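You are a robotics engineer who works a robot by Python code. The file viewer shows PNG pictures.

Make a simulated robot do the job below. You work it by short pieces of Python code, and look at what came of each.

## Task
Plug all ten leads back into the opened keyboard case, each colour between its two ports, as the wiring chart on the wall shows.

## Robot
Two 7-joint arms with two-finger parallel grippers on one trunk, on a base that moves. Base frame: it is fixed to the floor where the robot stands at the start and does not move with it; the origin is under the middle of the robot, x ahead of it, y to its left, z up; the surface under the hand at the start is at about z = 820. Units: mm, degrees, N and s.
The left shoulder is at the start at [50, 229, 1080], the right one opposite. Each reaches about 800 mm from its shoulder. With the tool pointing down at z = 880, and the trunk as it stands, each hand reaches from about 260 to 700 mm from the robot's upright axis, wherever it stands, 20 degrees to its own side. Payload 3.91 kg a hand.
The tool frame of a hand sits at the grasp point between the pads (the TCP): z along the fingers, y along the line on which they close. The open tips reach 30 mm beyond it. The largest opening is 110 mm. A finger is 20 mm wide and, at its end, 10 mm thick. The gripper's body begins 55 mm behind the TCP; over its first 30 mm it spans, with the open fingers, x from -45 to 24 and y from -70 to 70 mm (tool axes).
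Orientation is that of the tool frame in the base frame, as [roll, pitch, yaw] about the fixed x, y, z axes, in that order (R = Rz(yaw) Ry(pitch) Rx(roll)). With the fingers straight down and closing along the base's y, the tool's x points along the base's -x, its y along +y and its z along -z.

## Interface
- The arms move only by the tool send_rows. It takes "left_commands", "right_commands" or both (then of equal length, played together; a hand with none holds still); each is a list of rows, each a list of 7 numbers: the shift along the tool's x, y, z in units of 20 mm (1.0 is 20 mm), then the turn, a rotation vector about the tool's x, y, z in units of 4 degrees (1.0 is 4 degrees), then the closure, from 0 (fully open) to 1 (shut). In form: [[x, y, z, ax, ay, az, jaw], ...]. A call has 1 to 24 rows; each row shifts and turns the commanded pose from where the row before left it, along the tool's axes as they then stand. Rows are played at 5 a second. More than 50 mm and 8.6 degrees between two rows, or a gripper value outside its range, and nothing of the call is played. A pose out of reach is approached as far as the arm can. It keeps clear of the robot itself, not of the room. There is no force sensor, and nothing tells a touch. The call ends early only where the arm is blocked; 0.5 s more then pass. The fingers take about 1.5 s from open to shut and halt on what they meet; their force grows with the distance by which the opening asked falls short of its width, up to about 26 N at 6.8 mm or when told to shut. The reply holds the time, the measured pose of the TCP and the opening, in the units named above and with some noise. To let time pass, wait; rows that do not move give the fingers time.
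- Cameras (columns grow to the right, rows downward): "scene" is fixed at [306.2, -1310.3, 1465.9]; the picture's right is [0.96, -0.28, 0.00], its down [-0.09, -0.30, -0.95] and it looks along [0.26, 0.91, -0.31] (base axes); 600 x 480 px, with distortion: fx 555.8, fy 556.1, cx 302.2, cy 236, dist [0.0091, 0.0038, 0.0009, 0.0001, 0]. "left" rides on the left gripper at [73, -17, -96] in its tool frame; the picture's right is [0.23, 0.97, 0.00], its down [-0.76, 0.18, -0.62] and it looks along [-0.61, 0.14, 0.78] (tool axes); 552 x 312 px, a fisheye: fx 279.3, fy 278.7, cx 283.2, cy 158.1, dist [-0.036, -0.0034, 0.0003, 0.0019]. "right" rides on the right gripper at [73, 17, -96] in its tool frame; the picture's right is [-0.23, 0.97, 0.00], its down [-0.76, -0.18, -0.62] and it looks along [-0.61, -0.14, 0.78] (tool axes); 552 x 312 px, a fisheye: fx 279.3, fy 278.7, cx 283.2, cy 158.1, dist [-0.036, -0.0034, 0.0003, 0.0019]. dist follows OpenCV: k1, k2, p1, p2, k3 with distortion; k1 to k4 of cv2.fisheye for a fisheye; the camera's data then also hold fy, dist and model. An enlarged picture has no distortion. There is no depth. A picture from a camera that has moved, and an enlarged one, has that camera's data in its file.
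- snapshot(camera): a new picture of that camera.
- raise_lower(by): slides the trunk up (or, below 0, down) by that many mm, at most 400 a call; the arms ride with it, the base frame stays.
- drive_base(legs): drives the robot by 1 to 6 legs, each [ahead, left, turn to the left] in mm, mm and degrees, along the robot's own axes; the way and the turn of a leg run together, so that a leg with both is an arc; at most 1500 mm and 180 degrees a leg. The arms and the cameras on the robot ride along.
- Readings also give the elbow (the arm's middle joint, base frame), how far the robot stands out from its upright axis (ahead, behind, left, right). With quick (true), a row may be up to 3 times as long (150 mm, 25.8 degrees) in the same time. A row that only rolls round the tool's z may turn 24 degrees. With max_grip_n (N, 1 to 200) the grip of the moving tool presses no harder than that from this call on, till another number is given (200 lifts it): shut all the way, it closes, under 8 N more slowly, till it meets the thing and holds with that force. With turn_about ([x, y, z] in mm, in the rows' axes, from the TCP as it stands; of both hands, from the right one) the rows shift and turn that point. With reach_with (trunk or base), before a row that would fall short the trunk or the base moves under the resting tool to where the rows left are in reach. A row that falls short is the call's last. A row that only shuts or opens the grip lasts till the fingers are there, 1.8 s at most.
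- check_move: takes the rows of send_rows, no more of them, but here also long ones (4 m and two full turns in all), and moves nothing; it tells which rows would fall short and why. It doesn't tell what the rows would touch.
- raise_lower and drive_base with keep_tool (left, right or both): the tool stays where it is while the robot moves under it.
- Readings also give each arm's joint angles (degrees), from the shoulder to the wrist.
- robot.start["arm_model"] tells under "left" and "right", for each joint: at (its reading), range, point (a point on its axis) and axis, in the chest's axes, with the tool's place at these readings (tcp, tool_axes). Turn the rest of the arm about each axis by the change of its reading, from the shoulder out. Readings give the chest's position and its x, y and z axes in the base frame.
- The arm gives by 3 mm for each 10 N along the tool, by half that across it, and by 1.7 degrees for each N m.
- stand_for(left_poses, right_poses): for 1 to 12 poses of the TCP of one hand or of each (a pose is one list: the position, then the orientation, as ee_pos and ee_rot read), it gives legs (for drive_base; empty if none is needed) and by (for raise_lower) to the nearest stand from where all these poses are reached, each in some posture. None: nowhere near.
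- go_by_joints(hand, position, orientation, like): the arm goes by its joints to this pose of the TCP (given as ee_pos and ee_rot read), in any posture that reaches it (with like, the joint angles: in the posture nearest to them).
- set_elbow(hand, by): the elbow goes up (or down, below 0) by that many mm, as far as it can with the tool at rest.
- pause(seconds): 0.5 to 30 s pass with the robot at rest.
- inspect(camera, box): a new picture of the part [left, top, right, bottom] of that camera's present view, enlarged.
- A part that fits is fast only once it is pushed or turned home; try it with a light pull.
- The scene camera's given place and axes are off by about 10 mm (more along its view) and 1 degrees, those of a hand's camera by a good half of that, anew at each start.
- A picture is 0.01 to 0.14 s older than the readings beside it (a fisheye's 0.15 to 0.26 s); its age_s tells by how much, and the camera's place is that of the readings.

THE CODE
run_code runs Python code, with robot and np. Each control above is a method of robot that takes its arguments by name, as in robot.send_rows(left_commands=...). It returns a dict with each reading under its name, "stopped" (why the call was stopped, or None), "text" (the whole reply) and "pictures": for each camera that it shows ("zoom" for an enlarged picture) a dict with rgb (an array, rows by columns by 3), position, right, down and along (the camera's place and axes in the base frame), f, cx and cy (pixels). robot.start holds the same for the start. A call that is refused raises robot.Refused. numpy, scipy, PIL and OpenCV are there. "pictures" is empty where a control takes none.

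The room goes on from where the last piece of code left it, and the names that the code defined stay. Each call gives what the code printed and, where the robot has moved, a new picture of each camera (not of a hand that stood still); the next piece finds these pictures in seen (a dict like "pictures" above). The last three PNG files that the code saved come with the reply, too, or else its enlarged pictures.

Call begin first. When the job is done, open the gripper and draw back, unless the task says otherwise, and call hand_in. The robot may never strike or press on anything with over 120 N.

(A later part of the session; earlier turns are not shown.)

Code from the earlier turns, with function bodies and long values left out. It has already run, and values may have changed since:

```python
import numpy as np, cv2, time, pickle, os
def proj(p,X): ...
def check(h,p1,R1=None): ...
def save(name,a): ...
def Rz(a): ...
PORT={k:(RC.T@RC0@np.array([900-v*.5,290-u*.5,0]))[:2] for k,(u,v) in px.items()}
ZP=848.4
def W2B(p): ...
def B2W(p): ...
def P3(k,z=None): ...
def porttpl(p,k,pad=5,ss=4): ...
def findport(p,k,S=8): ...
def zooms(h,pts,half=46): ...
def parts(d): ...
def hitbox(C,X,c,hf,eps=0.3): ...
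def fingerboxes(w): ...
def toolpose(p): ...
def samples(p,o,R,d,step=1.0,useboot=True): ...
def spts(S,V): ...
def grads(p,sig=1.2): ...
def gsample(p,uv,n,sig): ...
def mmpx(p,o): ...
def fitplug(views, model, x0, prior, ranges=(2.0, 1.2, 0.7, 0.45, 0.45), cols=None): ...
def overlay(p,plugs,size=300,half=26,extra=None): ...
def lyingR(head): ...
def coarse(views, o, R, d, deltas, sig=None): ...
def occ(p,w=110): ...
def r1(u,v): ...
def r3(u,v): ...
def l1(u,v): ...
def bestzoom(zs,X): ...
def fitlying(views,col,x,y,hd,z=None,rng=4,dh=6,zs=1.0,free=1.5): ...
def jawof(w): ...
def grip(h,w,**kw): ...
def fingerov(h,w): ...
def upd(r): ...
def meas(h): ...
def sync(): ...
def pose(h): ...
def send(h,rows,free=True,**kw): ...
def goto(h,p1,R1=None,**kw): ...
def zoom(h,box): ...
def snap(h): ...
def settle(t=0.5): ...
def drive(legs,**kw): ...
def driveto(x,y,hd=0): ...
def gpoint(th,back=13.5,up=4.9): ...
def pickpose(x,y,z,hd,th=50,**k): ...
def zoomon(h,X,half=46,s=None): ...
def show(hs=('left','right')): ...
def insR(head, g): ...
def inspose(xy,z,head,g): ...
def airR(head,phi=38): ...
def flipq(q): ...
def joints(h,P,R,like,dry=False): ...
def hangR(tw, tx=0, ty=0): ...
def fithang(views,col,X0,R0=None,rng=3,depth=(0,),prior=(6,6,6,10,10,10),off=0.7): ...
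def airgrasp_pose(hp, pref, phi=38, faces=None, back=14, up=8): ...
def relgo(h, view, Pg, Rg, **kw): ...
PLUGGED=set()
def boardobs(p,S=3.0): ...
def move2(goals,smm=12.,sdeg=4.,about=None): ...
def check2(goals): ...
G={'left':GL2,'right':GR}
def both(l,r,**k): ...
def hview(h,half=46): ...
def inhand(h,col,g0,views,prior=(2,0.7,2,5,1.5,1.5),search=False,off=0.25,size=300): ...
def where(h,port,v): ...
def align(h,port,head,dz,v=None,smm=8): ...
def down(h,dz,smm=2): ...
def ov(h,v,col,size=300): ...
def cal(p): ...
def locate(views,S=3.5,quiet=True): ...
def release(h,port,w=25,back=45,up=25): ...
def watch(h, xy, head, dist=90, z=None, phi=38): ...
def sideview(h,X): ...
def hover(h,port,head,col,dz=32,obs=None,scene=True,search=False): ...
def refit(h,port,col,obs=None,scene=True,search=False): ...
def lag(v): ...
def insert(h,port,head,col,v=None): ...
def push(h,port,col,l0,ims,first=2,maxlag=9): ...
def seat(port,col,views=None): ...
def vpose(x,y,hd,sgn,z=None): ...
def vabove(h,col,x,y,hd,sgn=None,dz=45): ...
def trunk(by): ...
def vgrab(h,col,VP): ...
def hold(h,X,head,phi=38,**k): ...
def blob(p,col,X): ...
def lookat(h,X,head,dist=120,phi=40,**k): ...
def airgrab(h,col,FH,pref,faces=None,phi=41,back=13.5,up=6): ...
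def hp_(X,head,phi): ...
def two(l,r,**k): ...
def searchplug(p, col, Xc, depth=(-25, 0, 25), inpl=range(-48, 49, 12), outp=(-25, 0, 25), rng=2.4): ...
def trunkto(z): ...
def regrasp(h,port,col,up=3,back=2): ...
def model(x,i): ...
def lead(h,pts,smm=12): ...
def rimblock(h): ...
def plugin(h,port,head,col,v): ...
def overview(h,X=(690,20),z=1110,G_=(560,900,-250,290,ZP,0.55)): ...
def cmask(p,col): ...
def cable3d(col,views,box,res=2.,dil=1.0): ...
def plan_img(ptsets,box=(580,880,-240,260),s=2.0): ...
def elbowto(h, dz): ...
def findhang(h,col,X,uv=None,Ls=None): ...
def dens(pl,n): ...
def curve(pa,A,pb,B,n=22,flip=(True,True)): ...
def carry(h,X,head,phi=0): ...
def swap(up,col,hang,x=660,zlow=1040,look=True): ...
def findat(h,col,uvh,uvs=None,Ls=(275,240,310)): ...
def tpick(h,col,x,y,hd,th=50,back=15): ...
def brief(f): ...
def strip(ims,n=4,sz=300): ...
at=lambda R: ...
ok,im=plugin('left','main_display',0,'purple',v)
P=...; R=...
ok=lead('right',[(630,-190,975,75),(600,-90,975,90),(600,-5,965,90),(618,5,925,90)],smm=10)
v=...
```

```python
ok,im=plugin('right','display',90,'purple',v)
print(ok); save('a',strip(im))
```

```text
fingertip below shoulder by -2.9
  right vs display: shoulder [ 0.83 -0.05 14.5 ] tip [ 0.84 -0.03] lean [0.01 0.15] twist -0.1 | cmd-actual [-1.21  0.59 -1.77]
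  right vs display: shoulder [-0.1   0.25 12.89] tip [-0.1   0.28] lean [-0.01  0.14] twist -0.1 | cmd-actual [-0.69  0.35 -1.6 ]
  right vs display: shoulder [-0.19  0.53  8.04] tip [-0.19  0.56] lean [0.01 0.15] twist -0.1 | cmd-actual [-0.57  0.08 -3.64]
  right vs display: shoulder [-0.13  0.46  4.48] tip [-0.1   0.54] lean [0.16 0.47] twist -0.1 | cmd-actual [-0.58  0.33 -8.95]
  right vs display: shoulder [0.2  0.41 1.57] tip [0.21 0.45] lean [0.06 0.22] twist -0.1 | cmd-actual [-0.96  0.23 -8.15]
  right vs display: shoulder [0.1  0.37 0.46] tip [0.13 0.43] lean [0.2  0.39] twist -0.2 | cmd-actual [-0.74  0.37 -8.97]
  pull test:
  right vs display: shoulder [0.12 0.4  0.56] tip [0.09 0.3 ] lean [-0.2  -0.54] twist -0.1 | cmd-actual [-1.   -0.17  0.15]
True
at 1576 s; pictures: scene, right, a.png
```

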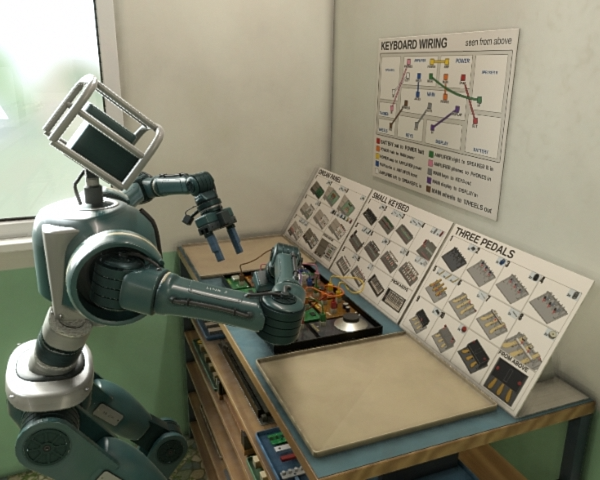

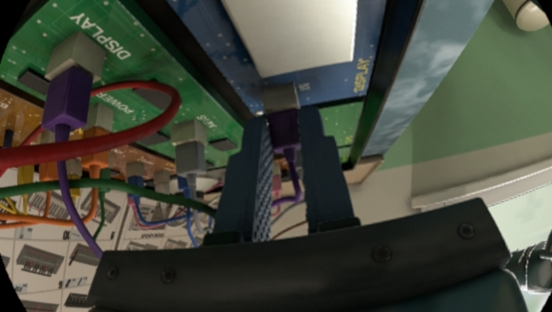

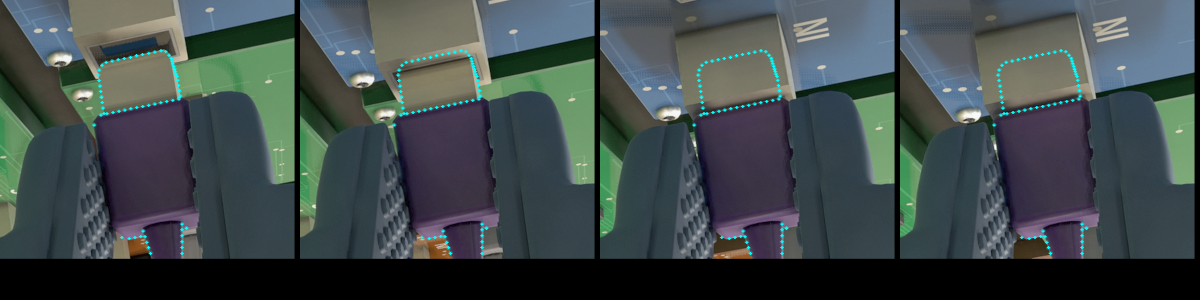

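```python
grip('right',29); settle()
P,R=pose('right')
goto('right',P-25*R[:,2],R,smm=5); goto('right',P-60*R[:,2]+W2B((-10,0,0)),R,smm=10)
PLUGGED.add('display'); G.pop('right',None)
P,R=pose('right'); goto('right',P+W2B((-45,-30,70)),R,smm=12)
settle(); show()
print(sorted(PLUGGED),len(PLUGGED))
brief(seat); brief(sideview)
```

```text
left W [543.62 118.51 982.  ] tilt 28 head -55 w 70.2 q [95.5, 68.3, -79.2, 133.8, 97.2, -72.5, 11.7] elbW [ 355.71  450.89 1092.8 ]
   right W [565.34 -84.06 993.9 ] tilt 39 head 90 w 28.4 q [85.2, 42.4, -71.9, 117.1, 103.9, -67.1, -16.1] elbW [ 474.53 -480.89 1066.4 ]
['amp_input', 'amp_left', 'amp_phones', 'amp_power', 'amp_right', 'batt', 'display', 'keys', 'main_audio', 'main_display', 'main_keys', 'main_power', 'main_wheels', 'phones', 'pow_amp', 'pow_batt', 'pow_main', 'spkL', 'spkR', 'wheels'] 20
== seat (port, col, views=None) 
  
  views copy to_bool jif_true pop_top zoomon + NULL 'scene' P3 + NULL port call1 50 ('half',) call3 b_list1 ->views 
  views get_iter z swap b_list0 swap get_iter for_iter ->z overlay + NULL z P3 + NULL port call1 hangR + NULL 0 call1 DIM TYPE col [] [] b_tuple3 b_list1 300 call3 list_append jump_backward end_for pop_top swap ->z return_value 
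  swap pop_top 
  swap ->z reraise
== sideview (h, X) 
  
  cal + NULL snap + NULL h call1 call1 ->s zoomon + NULL h, X s ('s',) call3 ->z 
  locate + NULL z b_list1 b_list0 (120, 0, 280, 160) list_extend b_list0 (280, 0, 440, 160) list_extend b_tuple2 get_iter b swap b_list0 swap get_iter for_iter ->b cal + NULL zoom + NULL h, b call2 call1 list_append jump_backward end_for pop_top swap ->b + False ('quiet',) call2 0 [] return_value 
  swap pop_top 
  swap ->b reraise
at 1583 s; pictures: scene, right
```

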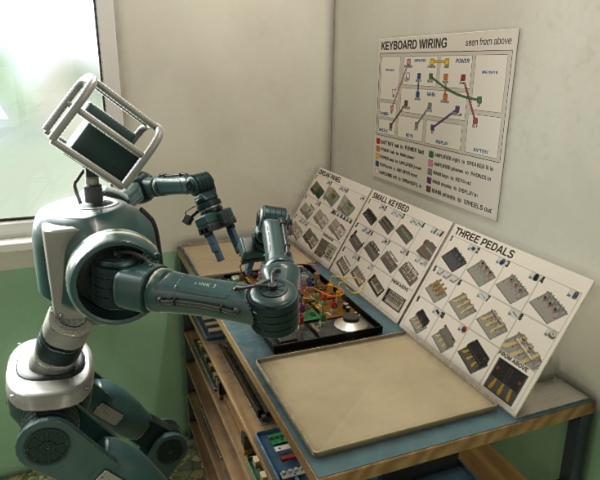

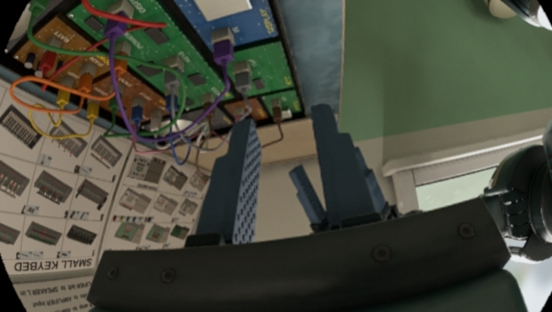

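```python
for h,X,hd in (('left',(590,210,1015),-40),('right',(590,-200,1005),45)):
    R=airR(hd,25); P=W2B(X); c=check(h,P,R); print(c[:100])
    if 'every row' in c: goto(h,P,R,smm=15)
    grip(h,108)
settle(1); show()
COL={'amp_left':'white','spkL':'white','amp_phones':'pink','phones':'pink','amp_power':'yellow','pow_amp':'yellow','pow_batt':'red','batt':'red','pow_main':'orange','main_power':'orange','amp_right':'green','spkR':'green','amp_input':'blue','main_audio':'blue','main_wheels':'brown','wheels':'brown','main_keys':'grey','keys':'grey','main_display':'purple','display':'purple'}
def sheet(h,ports,name):
    out=[]
    for p in ports:
        z=zoomon(h,P3(p)+[0,0,6],half=(28 if h!='scene' else 50))
        uv=proj(z,np.array([P3(p)+[0,0,6]]))[0]; k=mmpx(z,P3(p))
        im=z['rgb']; r=int(26*k); 
        M=np.array([[240/(2*r),0,120-uv[0]*240/(2*r)],[0,240/(2*r),120-uv[1]*240/(2*r)]])
        c=cv2.warpAffine(im,M,(240,240),flags=cv2.INTER_CUBIC)
        if h!='scene': c=np.ascontiguousarray(c[::-1,::-1])
        cv2.putText(c,p+' '+COL[p],(3,14),cv2.FONT_HERSHEY_SIMPLEX,0.45,(255,255,0),1,cv2.LINE_AA)
        out.append(c)
    save(name,strip(out,n=5,sz=240))
sheet('left',list(COL),'a'); sheet('right',list(COL),'b')
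```

```text
every row is in reach
every row is in reach
   left W [ 589.83  210.66 1015.2 ] tilt 25 head -40 w 107.9 q [97.5, 73.9, -75.6, 121.0, 99.6, -82.5, 8.2] elbW [ 325.5   466.38 1095.1 ]
   right W [ 590.89 -201.19 1005.9 ] tilt 25 head 46 w 108.1 q [97.6, 55.4, -77.5, 124.1, 93.5, -79.9, 25.9] elbW [ 420.21 -527.61 1104.7 ]
at 1591 s; pictures: scene, right, left, a.png, b.png
```

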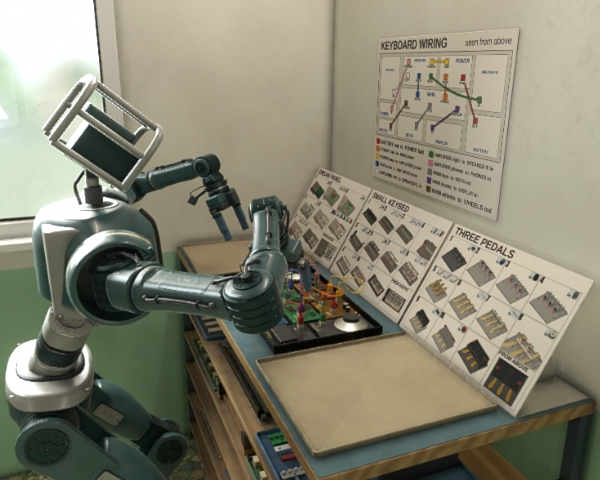

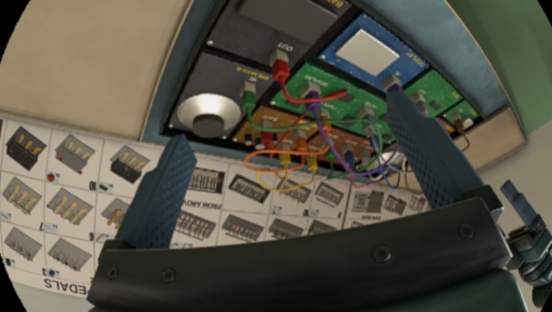

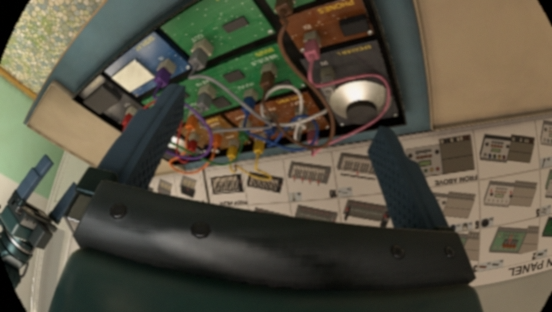

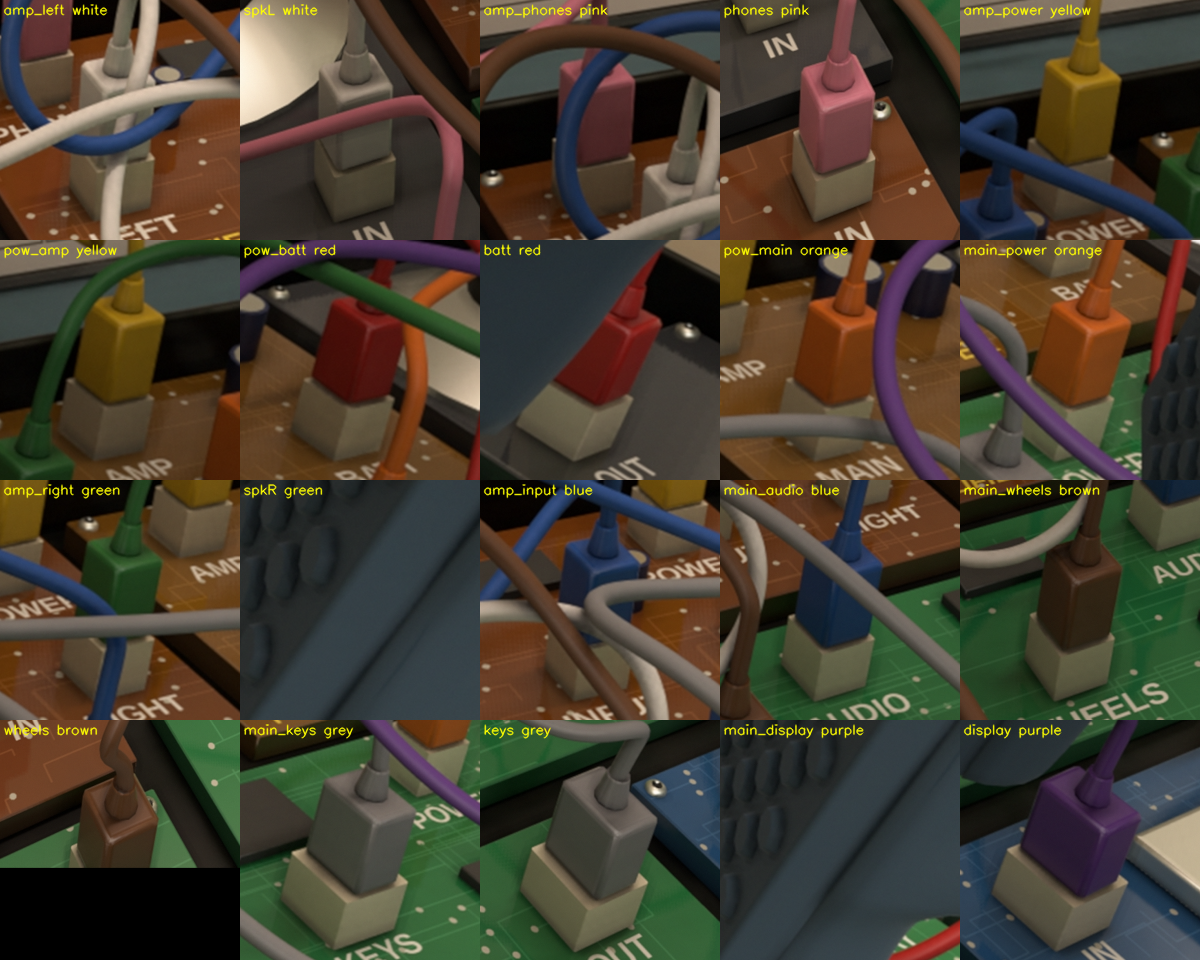

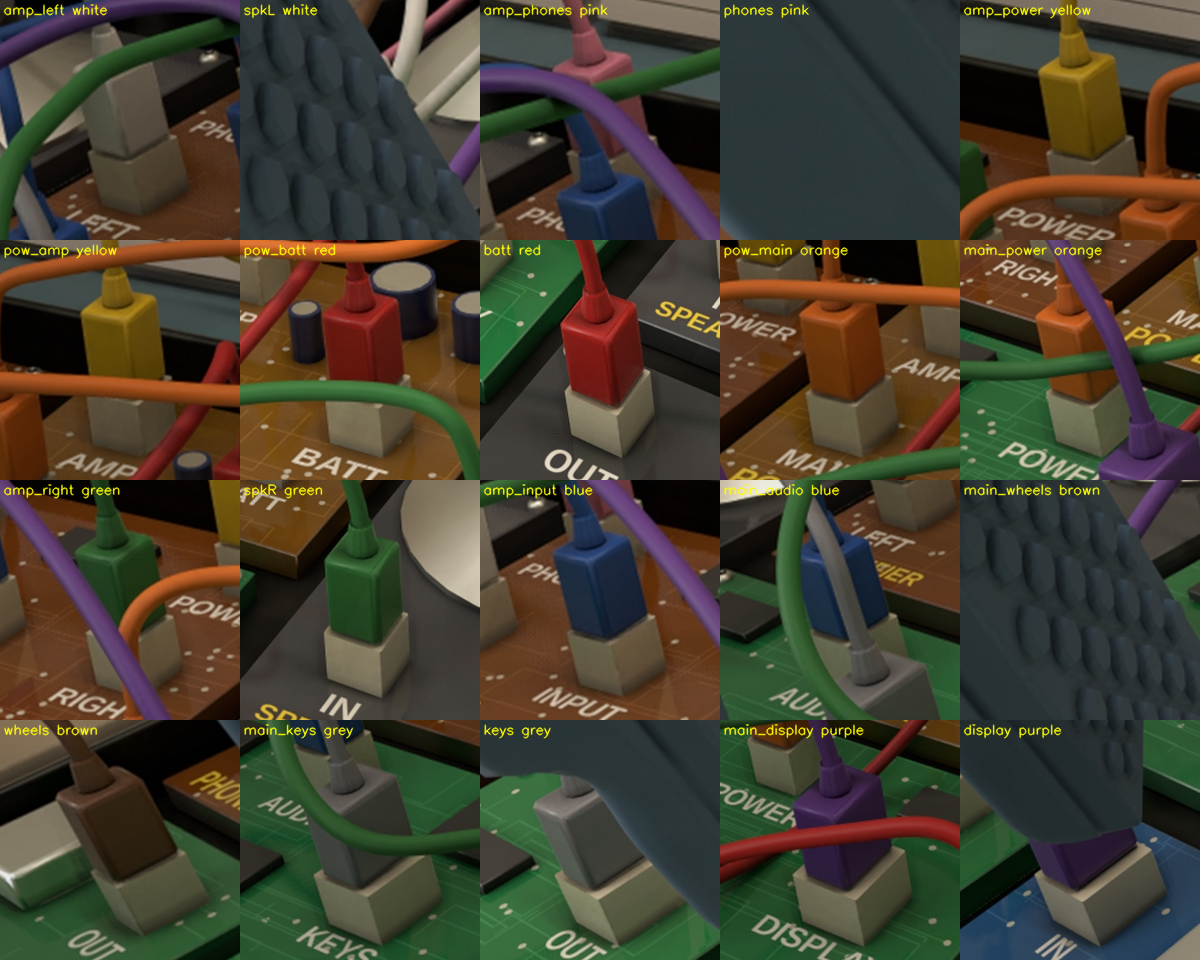

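```python
for h,X,hd in (('left',(590,230,1110),-40),('right',(590,-300,1100),45)):
    R=airR(hd,25); P=W2B(X); c=check(h,P,R); print(c[:100])
    if 'every row' in c: goto(h,P,R,smm=15)
driveto(20,-40,0); settle(2); show()
ch=robot.inspect(camera='scene',box=[368,22,528,226])['pictures']['zoom']['rgb']
ca=robot.inspect(camera='scene',box=[215,235,395,365])['pictures']['zoom']['rgb']
save('a',cv2.resize(ch,None,fx=1.8,fy=1.8,interpolation=cv2.INTER_CUBIC)); save('b',cv2.resize(ca,None,fx=1.6,fy=1.6,interpolation=cv2.INTER_CUBIC))
s0=robot.start['pictures']['scene']['rgb']; s1=snap('scene')['rgb']
save('c',np.hstack([s0,s1]))
```

```text
every row is in reach
every row is in reach
  base W [ 21.52 -43.06] hd 0.3 stopped None
   left W [ 436.99  243.96 1108.7 ] tilt 25 head -40 w 107.9 q [108.6, 69.1, -71.6, 110.1, 107.6, -95.6, 6.4] elbW [ 187.19  469.18 1120.5 ]
   right W [ 434.17 -284.89 1101.8 ] tilt 25 head 45 w 108.1 q [105.1, 65.3, -68.3, 113.1, 107.8, -94.6, 8.9] elbW [ 213.81 -544.32 1121.4 ]
at 1599 s; pictures: scene, right, left, a.png, b.png, c.png
```

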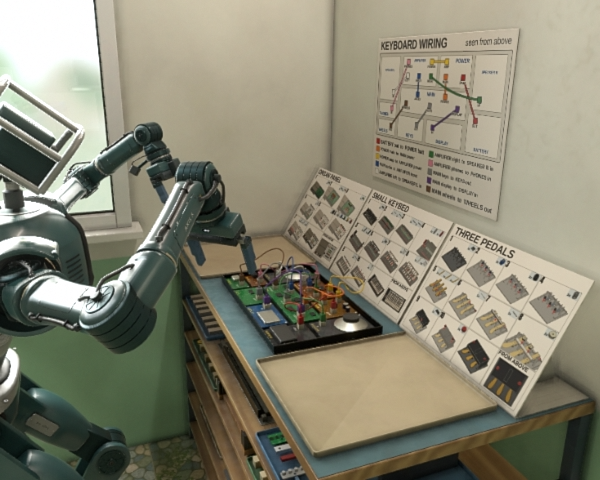

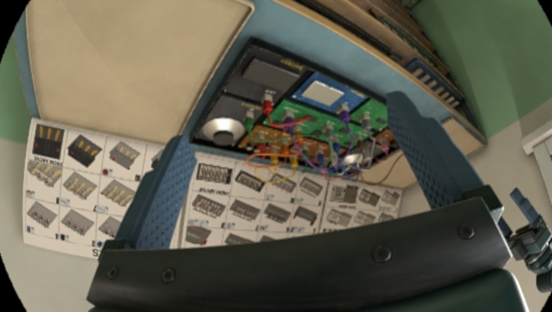

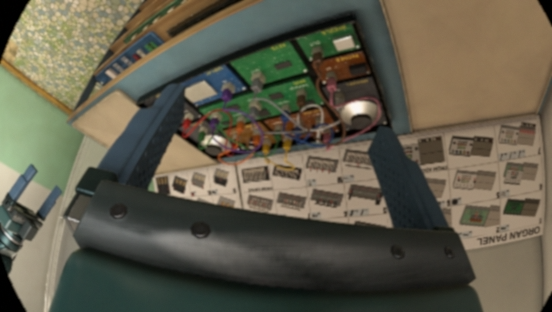

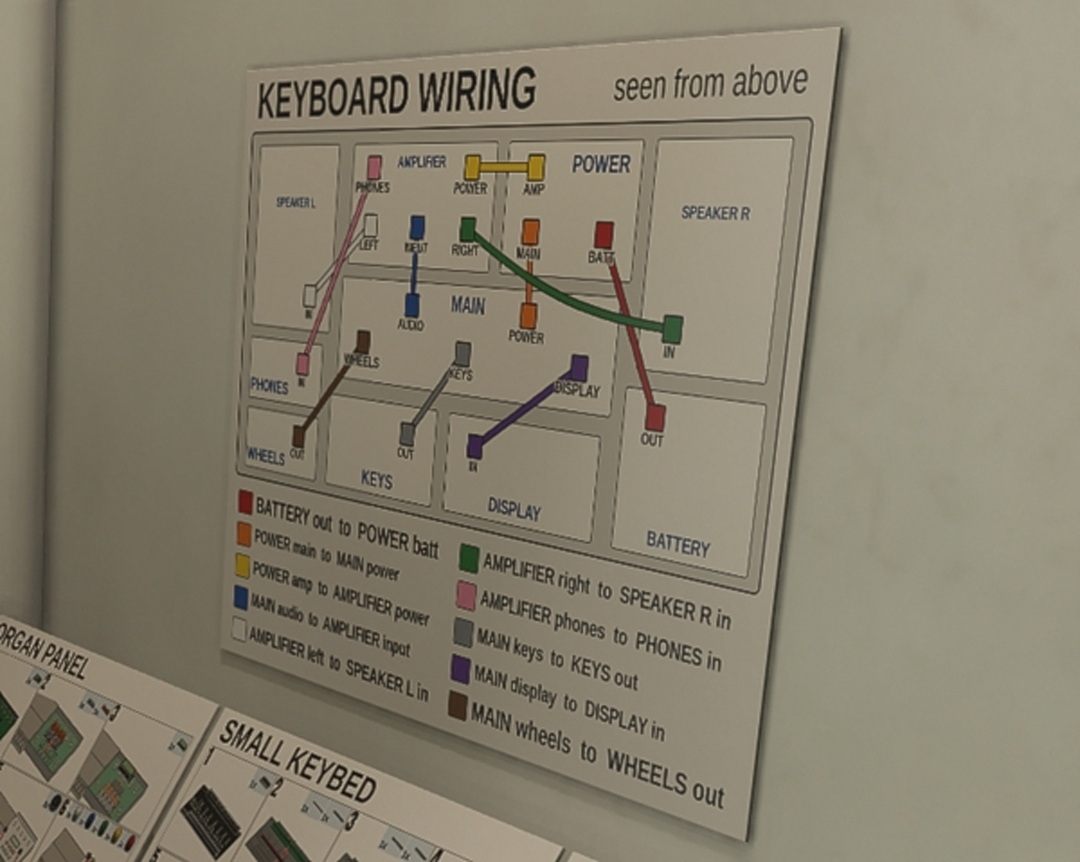

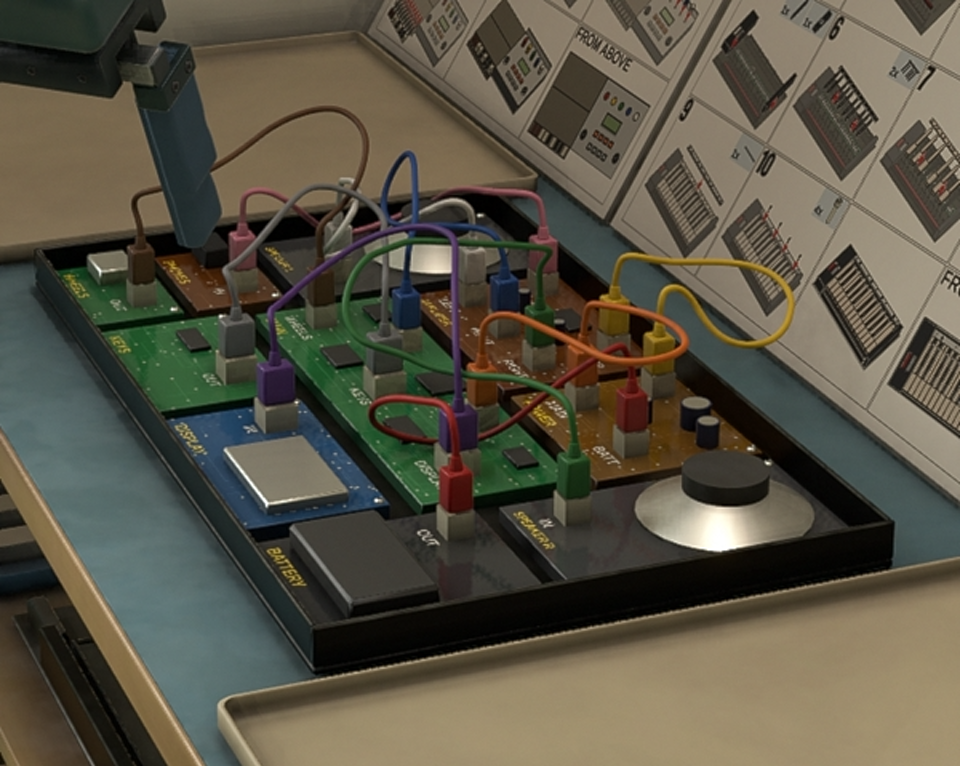

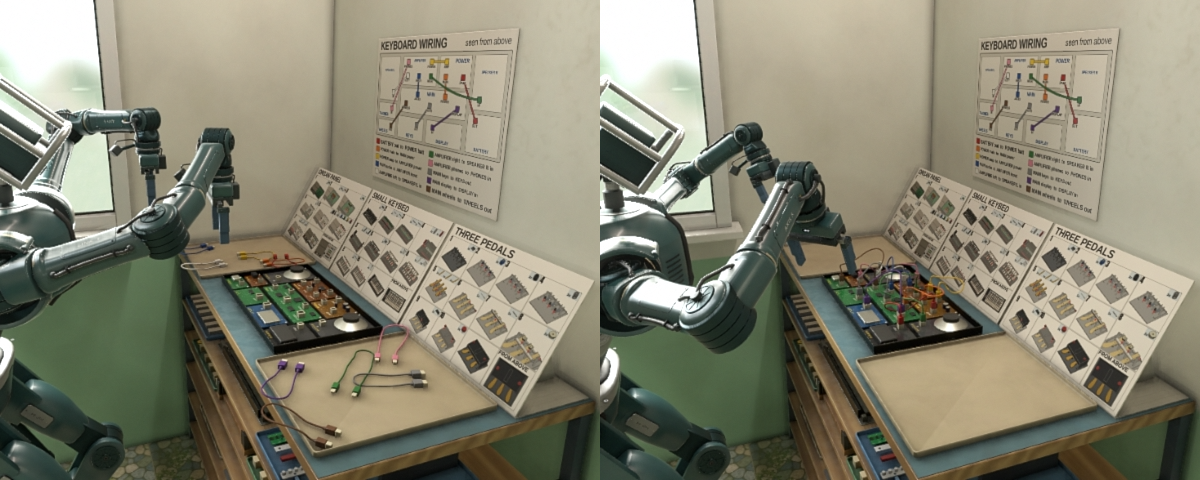

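Request:
hand_in()

```text
Handed in.
```

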